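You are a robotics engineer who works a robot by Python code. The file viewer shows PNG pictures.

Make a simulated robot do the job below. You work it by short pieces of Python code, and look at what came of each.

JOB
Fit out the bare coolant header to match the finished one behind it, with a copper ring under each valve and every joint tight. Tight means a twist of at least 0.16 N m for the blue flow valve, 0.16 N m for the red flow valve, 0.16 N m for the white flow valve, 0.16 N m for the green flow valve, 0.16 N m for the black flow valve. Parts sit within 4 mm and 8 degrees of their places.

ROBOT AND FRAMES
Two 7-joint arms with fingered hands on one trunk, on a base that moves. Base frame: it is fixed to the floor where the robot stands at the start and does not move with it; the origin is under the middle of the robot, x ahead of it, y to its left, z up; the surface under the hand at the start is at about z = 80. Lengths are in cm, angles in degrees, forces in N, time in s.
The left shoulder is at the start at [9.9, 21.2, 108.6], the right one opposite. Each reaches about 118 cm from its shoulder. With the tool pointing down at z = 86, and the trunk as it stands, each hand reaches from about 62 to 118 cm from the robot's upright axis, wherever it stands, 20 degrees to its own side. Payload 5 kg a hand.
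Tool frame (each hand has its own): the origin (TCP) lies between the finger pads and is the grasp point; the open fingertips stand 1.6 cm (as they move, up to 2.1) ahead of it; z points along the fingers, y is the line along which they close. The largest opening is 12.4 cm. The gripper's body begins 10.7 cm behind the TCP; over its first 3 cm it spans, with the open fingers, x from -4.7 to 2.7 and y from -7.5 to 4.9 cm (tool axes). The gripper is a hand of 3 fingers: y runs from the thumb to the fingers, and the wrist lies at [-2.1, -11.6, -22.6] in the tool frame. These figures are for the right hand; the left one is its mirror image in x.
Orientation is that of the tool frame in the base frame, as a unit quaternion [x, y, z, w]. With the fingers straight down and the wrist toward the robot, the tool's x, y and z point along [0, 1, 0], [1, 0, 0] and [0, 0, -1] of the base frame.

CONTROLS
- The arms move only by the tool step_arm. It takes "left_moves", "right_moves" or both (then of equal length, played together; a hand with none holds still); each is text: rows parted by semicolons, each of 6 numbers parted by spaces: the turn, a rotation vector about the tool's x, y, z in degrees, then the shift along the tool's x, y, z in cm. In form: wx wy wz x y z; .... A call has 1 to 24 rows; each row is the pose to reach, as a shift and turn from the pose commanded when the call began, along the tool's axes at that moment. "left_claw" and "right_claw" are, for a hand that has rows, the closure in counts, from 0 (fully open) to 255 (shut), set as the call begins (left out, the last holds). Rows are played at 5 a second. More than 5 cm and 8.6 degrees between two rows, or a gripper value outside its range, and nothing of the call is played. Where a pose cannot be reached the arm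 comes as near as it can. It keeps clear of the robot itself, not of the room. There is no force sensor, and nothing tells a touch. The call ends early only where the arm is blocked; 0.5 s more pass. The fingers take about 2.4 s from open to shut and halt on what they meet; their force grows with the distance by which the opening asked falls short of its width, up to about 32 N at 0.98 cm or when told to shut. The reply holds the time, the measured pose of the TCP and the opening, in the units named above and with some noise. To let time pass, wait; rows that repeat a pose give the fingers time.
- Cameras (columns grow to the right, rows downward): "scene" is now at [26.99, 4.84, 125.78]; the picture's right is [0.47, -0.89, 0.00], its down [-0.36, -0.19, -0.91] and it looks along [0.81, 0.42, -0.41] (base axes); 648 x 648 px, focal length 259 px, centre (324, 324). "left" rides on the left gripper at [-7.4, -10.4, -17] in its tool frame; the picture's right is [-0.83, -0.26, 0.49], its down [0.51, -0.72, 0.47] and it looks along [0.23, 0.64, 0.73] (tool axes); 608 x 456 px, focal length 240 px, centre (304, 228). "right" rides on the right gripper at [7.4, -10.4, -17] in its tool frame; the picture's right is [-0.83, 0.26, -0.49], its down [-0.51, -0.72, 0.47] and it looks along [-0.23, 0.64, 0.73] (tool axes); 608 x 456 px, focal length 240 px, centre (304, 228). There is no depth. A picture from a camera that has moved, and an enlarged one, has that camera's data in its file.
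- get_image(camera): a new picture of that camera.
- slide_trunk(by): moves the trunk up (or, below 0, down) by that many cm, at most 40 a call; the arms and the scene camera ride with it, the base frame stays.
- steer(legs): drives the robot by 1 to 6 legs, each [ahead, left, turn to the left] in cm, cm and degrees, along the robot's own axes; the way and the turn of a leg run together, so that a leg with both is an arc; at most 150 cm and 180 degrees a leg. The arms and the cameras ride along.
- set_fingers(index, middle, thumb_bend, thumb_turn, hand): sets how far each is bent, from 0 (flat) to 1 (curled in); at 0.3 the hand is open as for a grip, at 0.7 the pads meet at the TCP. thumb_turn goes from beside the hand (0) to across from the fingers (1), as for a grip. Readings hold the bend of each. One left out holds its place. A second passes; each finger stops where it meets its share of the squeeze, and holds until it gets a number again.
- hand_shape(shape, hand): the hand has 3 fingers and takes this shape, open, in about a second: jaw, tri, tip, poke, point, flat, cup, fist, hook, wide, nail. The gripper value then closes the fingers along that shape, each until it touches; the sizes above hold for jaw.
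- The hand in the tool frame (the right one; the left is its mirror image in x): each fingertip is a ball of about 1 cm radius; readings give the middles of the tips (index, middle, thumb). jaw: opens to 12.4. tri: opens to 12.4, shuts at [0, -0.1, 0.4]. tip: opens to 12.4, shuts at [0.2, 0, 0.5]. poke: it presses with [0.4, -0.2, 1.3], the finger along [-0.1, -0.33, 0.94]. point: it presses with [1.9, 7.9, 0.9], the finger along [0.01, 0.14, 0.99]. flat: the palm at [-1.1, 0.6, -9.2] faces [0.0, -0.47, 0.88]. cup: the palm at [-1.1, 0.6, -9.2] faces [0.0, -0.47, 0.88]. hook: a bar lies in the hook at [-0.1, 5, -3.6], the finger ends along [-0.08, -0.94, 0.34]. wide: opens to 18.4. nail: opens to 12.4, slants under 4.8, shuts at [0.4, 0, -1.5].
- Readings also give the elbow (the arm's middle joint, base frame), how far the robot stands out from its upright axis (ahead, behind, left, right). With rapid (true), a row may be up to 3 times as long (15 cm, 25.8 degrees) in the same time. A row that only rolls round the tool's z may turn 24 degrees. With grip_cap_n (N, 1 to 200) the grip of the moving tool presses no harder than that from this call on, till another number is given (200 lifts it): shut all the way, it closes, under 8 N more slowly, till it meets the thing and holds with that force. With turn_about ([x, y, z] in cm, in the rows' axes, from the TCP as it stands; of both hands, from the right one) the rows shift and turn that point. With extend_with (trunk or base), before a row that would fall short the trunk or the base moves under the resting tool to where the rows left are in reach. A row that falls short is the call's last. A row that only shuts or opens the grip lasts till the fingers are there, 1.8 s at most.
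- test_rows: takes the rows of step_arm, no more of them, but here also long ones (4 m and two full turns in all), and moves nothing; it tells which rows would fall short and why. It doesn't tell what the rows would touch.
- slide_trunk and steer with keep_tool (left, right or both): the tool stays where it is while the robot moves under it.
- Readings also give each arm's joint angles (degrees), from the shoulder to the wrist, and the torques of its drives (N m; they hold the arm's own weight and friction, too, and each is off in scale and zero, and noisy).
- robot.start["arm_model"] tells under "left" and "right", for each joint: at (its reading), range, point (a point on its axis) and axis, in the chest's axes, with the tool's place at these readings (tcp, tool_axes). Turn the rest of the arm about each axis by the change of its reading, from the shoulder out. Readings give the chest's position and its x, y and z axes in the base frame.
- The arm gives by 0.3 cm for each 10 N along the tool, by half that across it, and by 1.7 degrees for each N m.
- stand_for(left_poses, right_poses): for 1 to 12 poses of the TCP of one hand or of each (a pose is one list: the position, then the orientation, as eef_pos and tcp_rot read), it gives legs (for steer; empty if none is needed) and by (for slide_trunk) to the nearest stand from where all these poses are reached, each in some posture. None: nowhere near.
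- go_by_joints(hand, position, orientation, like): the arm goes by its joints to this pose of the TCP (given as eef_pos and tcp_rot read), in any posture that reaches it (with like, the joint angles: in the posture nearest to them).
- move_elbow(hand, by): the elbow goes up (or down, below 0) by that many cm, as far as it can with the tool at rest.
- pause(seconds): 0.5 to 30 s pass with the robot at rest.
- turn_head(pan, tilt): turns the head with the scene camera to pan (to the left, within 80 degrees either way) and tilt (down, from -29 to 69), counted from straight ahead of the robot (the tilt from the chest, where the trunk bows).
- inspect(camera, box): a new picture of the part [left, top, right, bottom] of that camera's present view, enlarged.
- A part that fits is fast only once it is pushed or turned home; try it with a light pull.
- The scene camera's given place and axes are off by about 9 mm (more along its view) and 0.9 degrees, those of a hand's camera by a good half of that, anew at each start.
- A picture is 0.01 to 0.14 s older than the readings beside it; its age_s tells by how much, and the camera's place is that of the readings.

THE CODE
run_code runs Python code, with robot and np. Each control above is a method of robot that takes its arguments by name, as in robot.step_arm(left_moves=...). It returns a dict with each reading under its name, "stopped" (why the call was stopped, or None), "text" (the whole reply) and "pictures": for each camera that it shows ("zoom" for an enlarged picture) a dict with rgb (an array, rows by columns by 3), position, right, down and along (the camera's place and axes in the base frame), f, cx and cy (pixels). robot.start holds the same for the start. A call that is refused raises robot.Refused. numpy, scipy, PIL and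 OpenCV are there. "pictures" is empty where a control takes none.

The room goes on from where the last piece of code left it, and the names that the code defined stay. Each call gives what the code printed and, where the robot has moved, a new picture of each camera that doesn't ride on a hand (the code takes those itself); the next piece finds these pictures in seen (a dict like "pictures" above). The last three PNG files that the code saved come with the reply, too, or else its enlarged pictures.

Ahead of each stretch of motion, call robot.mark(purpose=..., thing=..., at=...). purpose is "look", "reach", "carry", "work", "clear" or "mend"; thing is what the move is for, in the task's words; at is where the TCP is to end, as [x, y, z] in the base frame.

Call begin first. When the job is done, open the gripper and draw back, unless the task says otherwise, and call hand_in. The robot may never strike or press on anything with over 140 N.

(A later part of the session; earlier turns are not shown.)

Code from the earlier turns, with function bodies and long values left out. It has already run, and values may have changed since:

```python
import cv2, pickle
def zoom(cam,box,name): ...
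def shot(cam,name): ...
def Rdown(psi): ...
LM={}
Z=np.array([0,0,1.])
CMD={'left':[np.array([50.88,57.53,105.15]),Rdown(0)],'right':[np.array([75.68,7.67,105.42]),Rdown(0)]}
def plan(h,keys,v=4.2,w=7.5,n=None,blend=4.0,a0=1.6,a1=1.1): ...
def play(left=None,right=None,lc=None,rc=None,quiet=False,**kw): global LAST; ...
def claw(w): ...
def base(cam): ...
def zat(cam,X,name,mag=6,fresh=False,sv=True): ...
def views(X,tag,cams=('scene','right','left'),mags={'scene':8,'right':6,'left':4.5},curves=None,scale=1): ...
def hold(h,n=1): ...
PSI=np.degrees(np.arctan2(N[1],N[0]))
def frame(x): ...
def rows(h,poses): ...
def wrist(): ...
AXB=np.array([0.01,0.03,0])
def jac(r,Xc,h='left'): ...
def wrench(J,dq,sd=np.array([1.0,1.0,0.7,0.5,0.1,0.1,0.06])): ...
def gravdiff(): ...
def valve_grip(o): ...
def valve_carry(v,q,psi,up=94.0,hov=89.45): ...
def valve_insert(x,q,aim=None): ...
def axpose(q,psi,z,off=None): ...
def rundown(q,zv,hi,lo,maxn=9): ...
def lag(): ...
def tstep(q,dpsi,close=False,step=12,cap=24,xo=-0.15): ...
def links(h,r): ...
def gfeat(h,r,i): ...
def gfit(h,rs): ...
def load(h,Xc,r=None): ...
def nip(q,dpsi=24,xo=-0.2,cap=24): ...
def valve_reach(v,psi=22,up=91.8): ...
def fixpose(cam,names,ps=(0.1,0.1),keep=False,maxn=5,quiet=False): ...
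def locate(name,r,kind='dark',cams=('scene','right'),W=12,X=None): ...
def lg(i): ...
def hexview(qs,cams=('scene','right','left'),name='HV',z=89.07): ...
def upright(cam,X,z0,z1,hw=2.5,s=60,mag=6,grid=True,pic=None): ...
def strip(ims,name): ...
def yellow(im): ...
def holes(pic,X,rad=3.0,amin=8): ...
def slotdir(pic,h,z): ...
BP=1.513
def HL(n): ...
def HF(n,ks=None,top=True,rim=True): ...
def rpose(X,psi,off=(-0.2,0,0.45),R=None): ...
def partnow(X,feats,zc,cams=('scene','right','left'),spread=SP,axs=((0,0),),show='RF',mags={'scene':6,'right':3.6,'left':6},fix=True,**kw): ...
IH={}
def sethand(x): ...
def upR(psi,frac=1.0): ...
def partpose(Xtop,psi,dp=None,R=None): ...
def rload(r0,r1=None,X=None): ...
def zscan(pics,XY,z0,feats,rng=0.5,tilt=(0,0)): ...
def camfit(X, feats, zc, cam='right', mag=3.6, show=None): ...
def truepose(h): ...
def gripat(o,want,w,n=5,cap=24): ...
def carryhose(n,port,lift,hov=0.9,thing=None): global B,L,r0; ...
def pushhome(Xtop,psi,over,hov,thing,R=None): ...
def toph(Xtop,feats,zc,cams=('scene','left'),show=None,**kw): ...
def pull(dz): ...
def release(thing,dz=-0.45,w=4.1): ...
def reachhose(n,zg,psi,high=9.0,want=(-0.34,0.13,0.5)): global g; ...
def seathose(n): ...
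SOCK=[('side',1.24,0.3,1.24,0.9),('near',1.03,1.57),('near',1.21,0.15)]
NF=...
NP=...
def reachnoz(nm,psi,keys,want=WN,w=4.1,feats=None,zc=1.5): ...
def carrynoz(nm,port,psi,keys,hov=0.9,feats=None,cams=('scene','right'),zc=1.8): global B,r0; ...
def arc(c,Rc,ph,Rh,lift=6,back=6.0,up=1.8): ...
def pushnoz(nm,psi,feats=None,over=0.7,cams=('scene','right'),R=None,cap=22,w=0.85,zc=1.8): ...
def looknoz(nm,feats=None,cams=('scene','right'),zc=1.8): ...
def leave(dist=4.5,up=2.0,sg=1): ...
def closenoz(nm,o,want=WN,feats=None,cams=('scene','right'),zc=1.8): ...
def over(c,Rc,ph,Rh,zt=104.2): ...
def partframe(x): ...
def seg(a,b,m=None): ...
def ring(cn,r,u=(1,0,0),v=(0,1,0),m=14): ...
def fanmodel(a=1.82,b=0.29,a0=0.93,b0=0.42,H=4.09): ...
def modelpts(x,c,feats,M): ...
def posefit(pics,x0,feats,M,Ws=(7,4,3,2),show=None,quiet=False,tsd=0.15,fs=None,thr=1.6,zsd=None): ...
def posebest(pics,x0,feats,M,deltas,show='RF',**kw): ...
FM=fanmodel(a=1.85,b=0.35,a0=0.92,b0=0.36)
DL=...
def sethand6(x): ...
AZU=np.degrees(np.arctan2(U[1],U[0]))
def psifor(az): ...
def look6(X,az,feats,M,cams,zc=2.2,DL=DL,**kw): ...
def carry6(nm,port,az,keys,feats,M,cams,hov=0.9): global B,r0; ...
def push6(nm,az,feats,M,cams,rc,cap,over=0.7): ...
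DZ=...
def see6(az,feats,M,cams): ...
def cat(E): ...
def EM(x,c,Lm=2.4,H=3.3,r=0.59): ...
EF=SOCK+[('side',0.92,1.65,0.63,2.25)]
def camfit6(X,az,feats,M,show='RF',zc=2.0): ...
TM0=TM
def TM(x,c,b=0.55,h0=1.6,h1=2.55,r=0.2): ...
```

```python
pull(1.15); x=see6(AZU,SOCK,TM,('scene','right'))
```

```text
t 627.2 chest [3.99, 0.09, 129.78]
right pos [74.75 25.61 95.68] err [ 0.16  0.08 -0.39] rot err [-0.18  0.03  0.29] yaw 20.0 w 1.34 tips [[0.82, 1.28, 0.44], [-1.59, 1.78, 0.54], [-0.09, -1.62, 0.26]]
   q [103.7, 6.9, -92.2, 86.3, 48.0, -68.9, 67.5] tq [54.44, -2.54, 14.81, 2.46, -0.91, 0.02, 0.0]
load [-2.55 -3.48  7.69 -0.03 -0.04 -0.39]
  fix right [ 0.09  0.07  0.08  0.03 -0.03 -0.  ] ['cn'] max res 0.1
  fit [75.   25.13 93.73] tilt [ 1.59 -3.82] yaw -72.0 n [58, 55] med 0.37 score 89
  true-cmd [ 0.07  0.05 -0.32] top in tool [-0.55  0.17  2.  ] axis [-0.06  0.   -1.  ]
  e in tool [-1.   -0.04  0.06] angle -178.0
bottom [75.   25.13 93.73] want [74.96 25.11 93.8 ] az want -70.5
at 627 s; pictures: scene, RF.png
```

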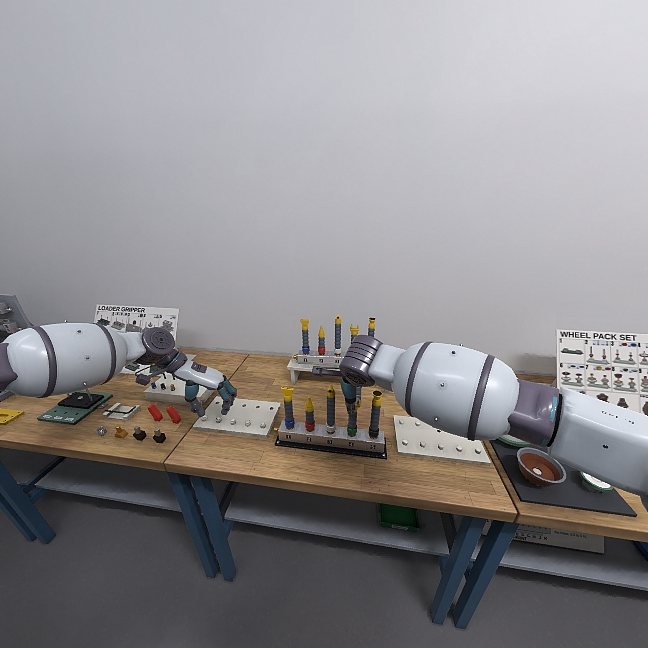

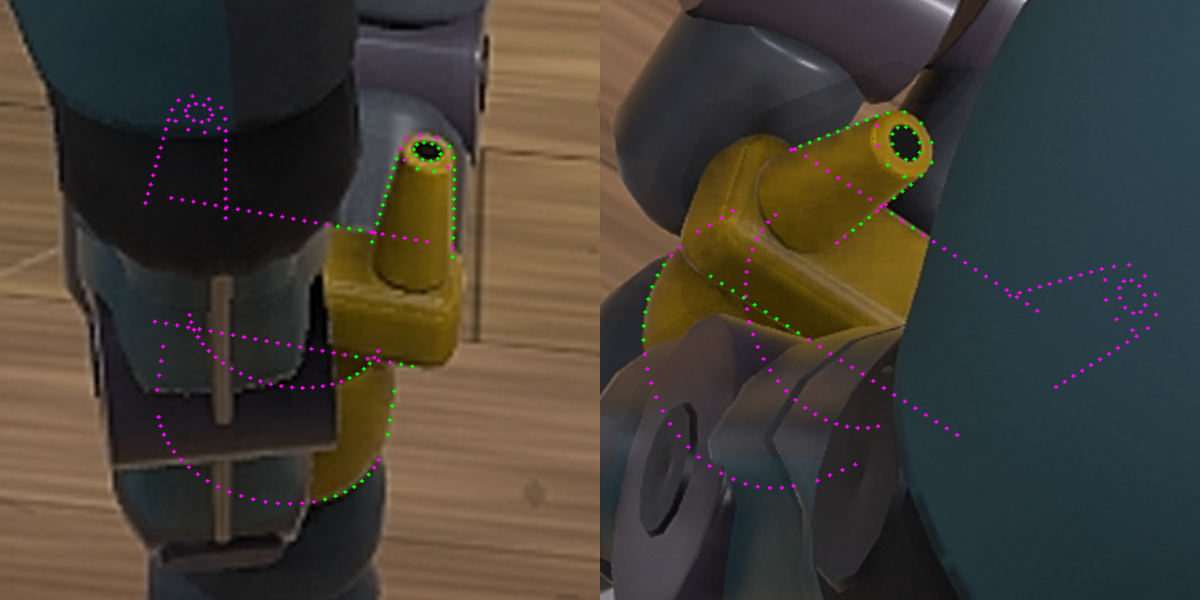

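```python
c,Rc=CMD['right']; pe=np.array([72.0,-3.0,106.0]); Re=Rdown(62)
pl=[(c-Z*0.3,Rc)]*3+plan('right',[(np.r_[c[:2],107.5],Rc,2.5),(pe,Re)])
t=robot.test_rows(right_moves=rows('right',pl)); print(len(pl),t['text'][:100])
if 'every row is in reach' in t['text']:
    robot.mark(purpose='clear',thing='twin nozzle',at=pe.tolist())
    play(left=hold('left',len(pl)),right=pl,lc=0,rc=0)
    FREE=['fun','cn']
    for cam in ('scene','right','left'): base(cam)
    zoom('scene',[270,300,400,470],'A'); shot('right','R'); zoom('left',[215,0,375,200],'B')
```

```text
16 every row is in reach
right fingertips at the last pose, as now bent (base frame): [[72.0, -1.5, 105
t 630.9 chest [3.93, -0.11, 129.62]
left pos [57.89 63.46 91.56] err [-0.11 -0.04  0.06] rot err [ 0.    0.   -0.16] yaw -48.2 w 11.7 tips [[-0.93, 7.17, 0.32], [1.66, 7.22, 0.48], [0.03, -7.14, 0.23]]
   q [111.4, 89.2, -107.3, 88.0, 126.3, -51.6, -67.1] tq [21.32, -0.45, 18.72, 1.18, 0.32, -0.03, -0.21]
right pos [ 72.05  -3.03 106.03] err [ 0.05 -0.03  0.03] rot err [ 0.31 -0.19 -0.02] yaw 62.0 w 11.85 tips [[0.72, 7.08, 0.39], [-1.61, 7.16, 0.53], [0.08, -7.16, 0.18]]
   q [105.7, 42.3, -81.6, 103.0, 87.1, -57.6, -2.0] tq [45.51, -0.11, 11.59, 1.05, 0.02, 0.78, -0.08]
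at 635 s; pictures: scene, A.png, R.png, B.png
```

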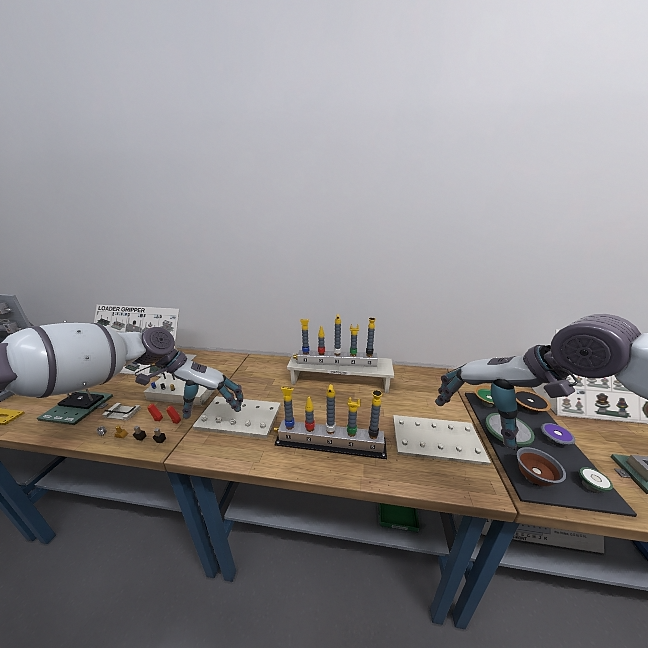

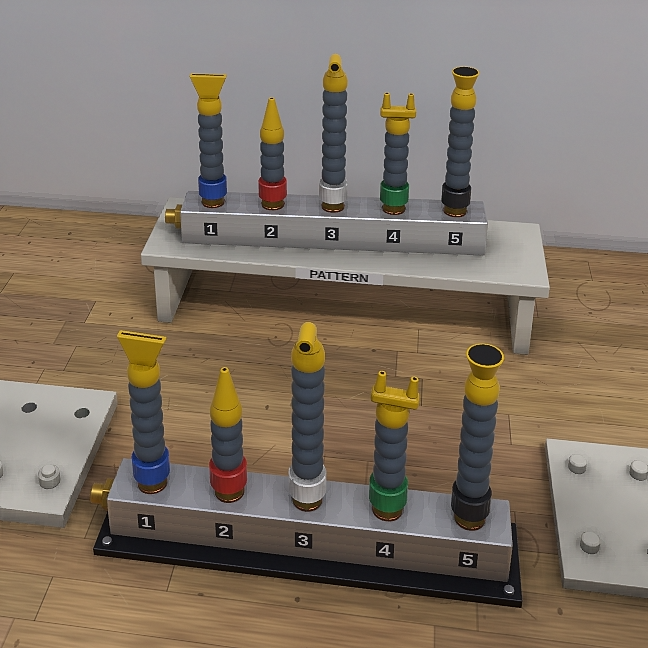

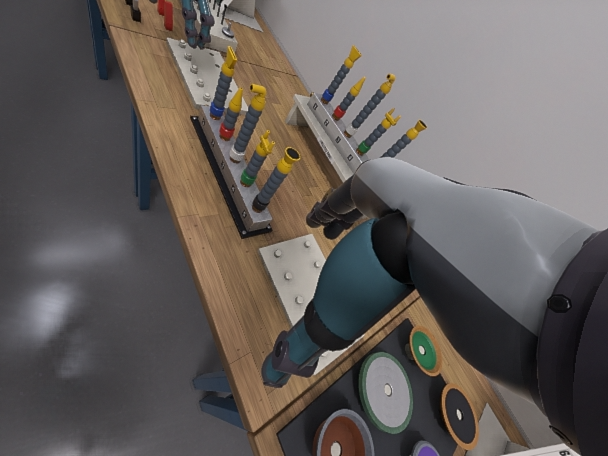

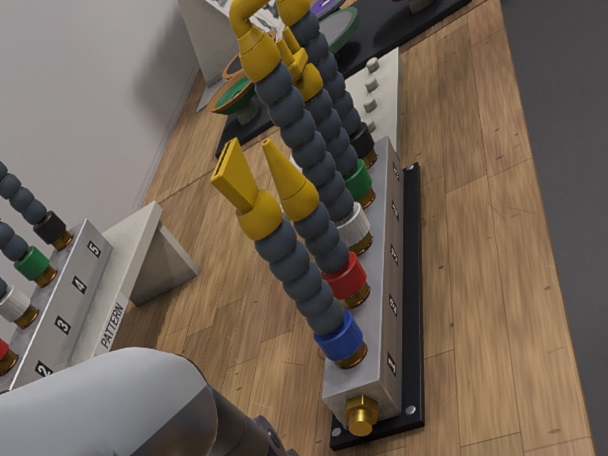

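```python
for cam in ('scene','right','left'): base(cam)
fixpose('scene',['fun','cn']); fixpose('right',['fun','cn'],ps=(0.12,0.05)); fixpose('left',['cn'])
NOM={1:5,2:3,3:7,4:4,5:6}; E0=(np.zeros((0,3)),np.zeros((0,3)))
for port,nm,feats,M,az in ((1,'fan',SOCK,FM,AZU),(2,'cone',NF['cone'],E0,0),(3,'elbow',EF,EM,PSI+180),(4,'twin',SOCK,TM,AZU),(5,'funnel',NF['funnel'],E0,0)):
    Xs=np.r_[(LM['q%d'%port]+AXB)[:2],89.08+4.48+(NOM[port]-3)*BP-1.30]
    pics=[zat(cam,Xs+Z*2,'F'+cam[0],sv=False) for cam in ('scene','right')]
    x=posebest(pics,np.r_[Xs,0,0,az],feats,M,DZ,show='N%d'%port if port==4 else None,quiet=True)
    print(nm,'off',(x[:3]-Xs).round(2),'tilt',np.degrees(x[3:5]).round(1),'yaw err %.1f'%(x[5]-az),'score %.0f'%posefit.score)
hexview(['q1','q2','q3','q4','q5'])
```

```text
fix scene [-0.03 -0.    0.02  0.03  0.01 -0.  ] ['fun', 'cn'] max res 0.3
  fix right [ 0.23  0.05  0.08  0.02 -0.02 -0.03] ['fun', 'cn'] max res 0.4
  fix left [ 0.02  0.04 -0.06  0.04  0.02  0.03] ['cn'] max res 0.1
Traceback (most recent call last):
  File "code195", line 7, in <module>
    x=posebest(pics,np.r_[Xs,0,0,az],feats,M,DZ,show='N%d'%port if port==4 else None,quiet=True)
  File "code176", line 49, in posebest
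    x=posefit(pics,np.array(x0)+d,feats,M,quiet=True,fs=fs,**kw)
TypeError: posefit() got multiple values for keyword argument 'quiet'
at 644 s; pictures: 3735_zoom.png, 3736_zoom.png, 3737_zoom.png
```

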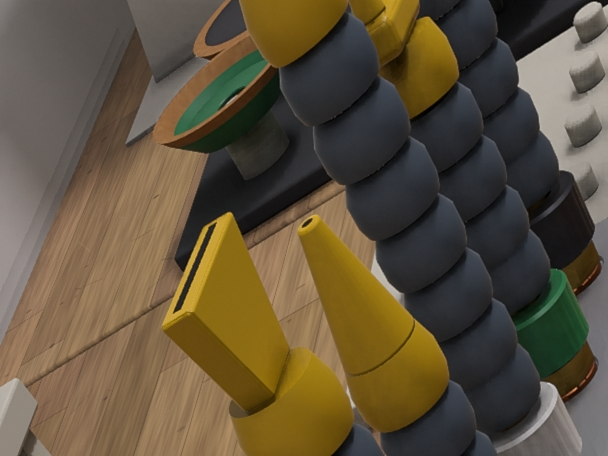

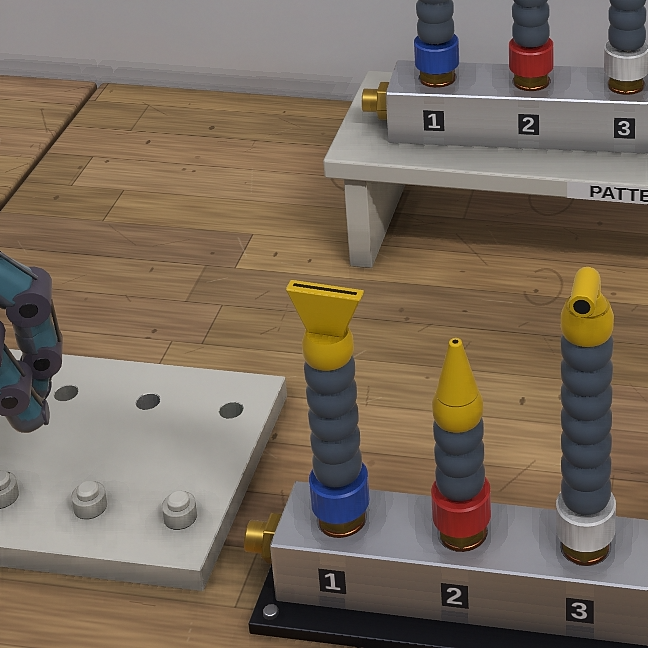

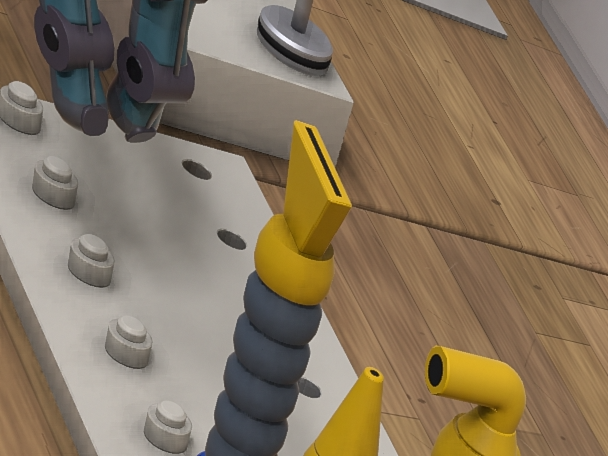

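```python
def survey(ports=(1,2,3,4,5)):
    for cam in ('scene','right'): base(cam)
    fixpose('scene',['fun','cn'],quiet=True); fixpose('right',['fun','cn'],ps=(0.12,0.05),quiet=True)
    for port,nm,feats,M,az in ((1,'fan',SOCK,FM,AZU),(2,'cone',NF['cone'],E0,0),(3,'elbow',EF,EM,PSI+180),(4,'twin',SOCK,TM,AZU),(5,'funnel',NF['funnel'],E0,0)):
        if port not in ports: continue
        Xs=np.r_[(LM['q%d'%port]+AXB)[:2],89.08+4.48+(NOM[port]-3)*BP-1.30]
        pics=[zat(cam,Xs+Z*2,'F'+cam[0],sv=False) for cam in ('scene','right')]
        x=posebest(pics,np.r_[Xs,0,0,az],feats,M,DZ,show='N%d'%port if port==4 else None)
        print(nm,'off',(x[:3]-Xs).round(2),'tilt',np.degrees(x[3:5]).round(1),'yaw err %.1f'%(x[5]-az),'score %.0f'%posefit.score)
survey()
for cam in ('scene','right','left'): base(cam)
fixpose('scene',['fun','cn'],quiet=True); fixpose('right',['fun','cn'],ps=(0.12,0.05),quiet=True); fixpose('left',['cn'],quiet=True)
hexview(['q1','q2','q3','q4','q5'])
survey((4,))
```

```text
fit [68.52 43.23 95.32] tilt [-0.01 -1.81] yaw -72.7 n [174, 150] med 0.32 score 253
fan off [-0.02  0.02  0.04] tilt [-0.  -1.8] yaw err -2.3 score 253
  fit [70.68 37.19 92.22] tilt [-0.17 -0.13] yaw 0.0 n [105, 104] med 0.42 score 163
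cone off [-0.01  0.02 -0.04] tilt [-0.2 -0.1] yaw err 0.0 score 163
  fit [72.8  31.13 98.26] tilt [ 1.26 -0.07] yaw 199.8 n [107, 122] med 0.50 score 151
elbow off [-0.03 -0.01 -0.05] tilt [ 1.3 -0.1] yaw err 0.2 score 151
  fit [74.92 25.16 93.81] tilt [ 1.91 -4.83] yaw -71.5 n [150, 146] med 0.48 score 214
twin off [-0.05  0.05  0.04] tilt [ 1.9 -4.8] yaw err -1.0 score 214
  fit [77.05 19.02 96.81] tilt [0.75 0.93] yaw 4.0 n [147, 149] med 0.50 score 196
funnel off [-0.05 -0.05  0.01] tilt [0.7 0.9] yaw err 4.0 score 196
q1  hex [(41.5, 1.6), (40.5, 1.5), (40.5, 1.8)] -> 40.5
q2  hex [(25.0, 1.4), (29.0, 1.4), (28.5, 2.0)] -> 29.0
q3  hex [(13.0, 1.5), (24.5, 1.5), (23.0, 1.8)] -> 23.5
q4  hex [(18.5, 1.7), (23.0, 1.3), (23.0, 1.8)] -> 23.0
q5  hex [(13.5, 1.6), (16.5, 1.4), (17.0, 1.9)] -> 17.0
  fit [74.92 25.15 93.81] tilt [ 1.9  -4.79] yaw -71.5 n [149, 146] med 0.48 score 212
twin off [-0.05  0.05  0.04] tilt [ 1.9 -4.8] yaw err -1.1 score 212
at 686 s; pictures: HV.png, N4.png
```

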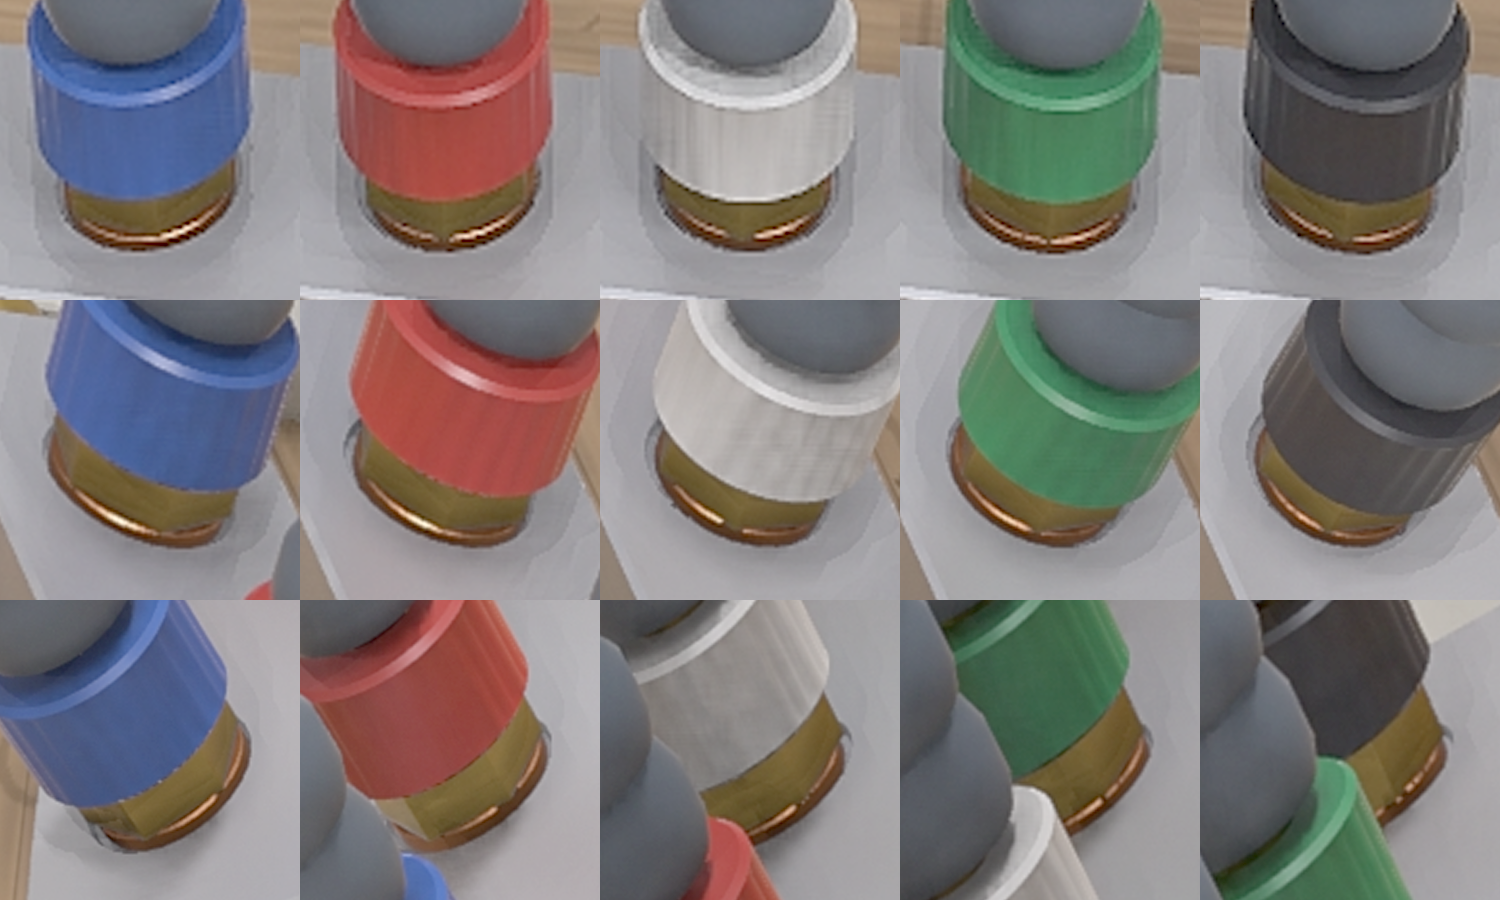

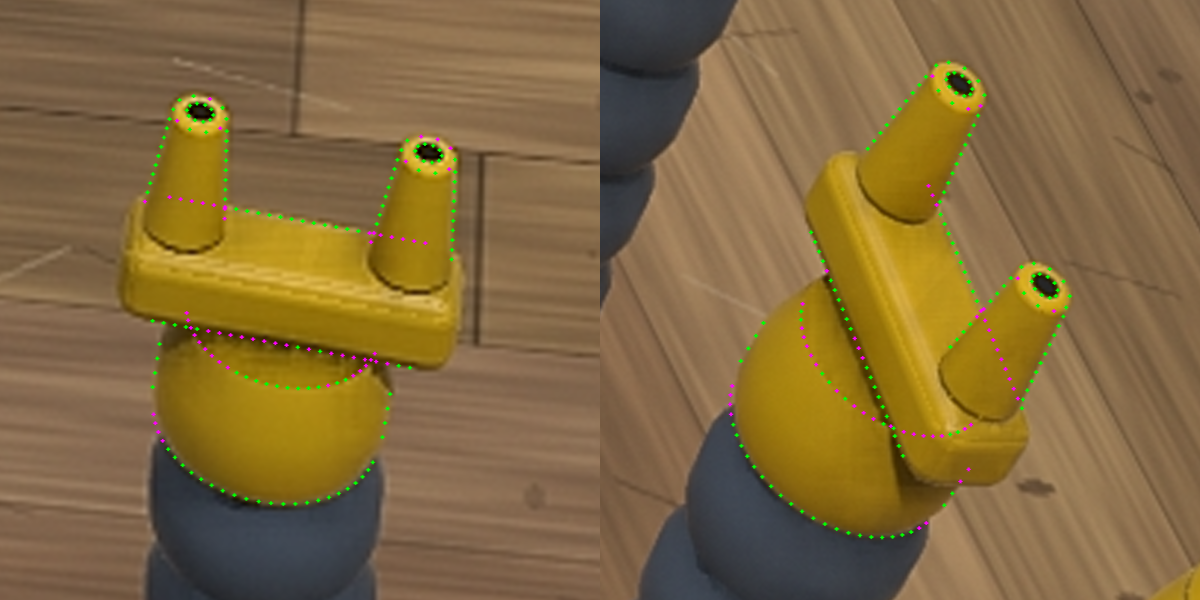

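```python
import time
def series(cam,box,k=5):
    ims=[]; ts=[]
    for i in range(k):
        r=robot.inspect(camera=cam,box=box); ims.append(cv2.GaussianBlur(r['pictures']['zoom']['rgb'].astype(np.float32),(0,0),1.0)); ts.append(r.get('t'))
    ims=[im/im.mean((0,1))*ims[0].mean((0,1)) for im in ims]; return np.array(ims),ts
outs=[]
for cam,box in (('scene',[275,375,395,465]),('scene',[100,310,648,520]),('right',[190,30,330,240])):
    S,ts=series(cam,box); D=S.std(0).max(-1); print(cam,box,ts,'max sd %.1f'%D.max(),'at',np.unravel_index(D.argmax(),D.shape),'median %.2f'%np.median(D))
    im=np.clip(S[0]*0.5,0,255); im[...,0]=np.clip(im[...,0]+np.clip(D-1.5,0,None)*60,0,255); outs.append(im.astype(np.uint8))
strip(outs,'A')
```

```text
scene [275, 375, 395, 465] [None, None, None, None, None] max sd 4.9 at (np.int64(363), np.int64(98)) median 0.34
scene [100, 310, 648, 520] [None, None, None, None, None] max sd 7.1 at (np.int64(323), np.int64(558)) median 0.34
right [190, 30, 330, 240] [None, None, None, None, None] max sd 10.5 at (np.int64(225), np.int64(488)) median 0.48
at 697 s; pictures: A.png
```

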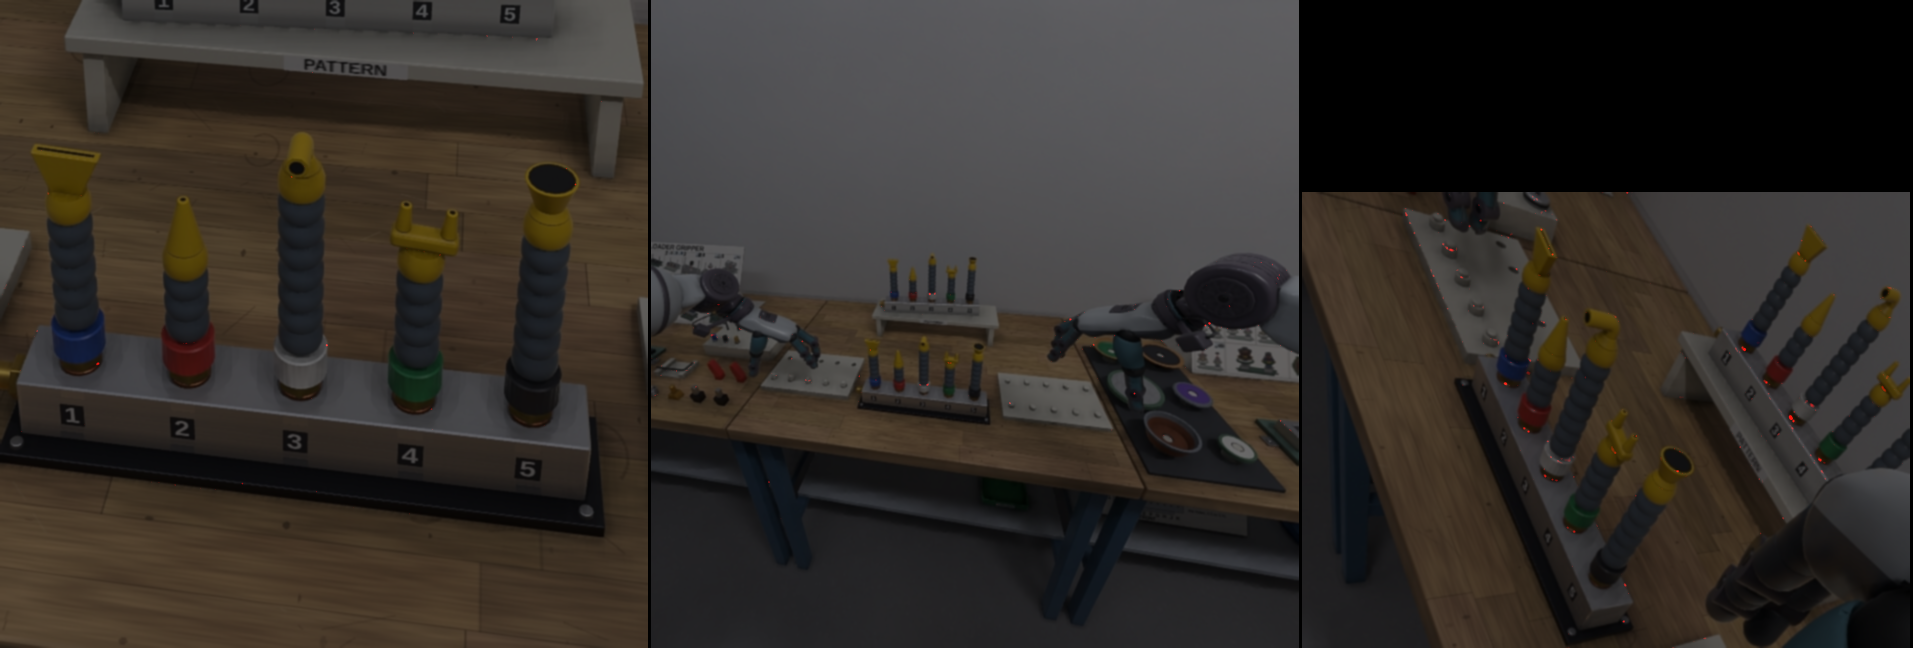

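Request:
hand_in()

```text
Handed in.
```

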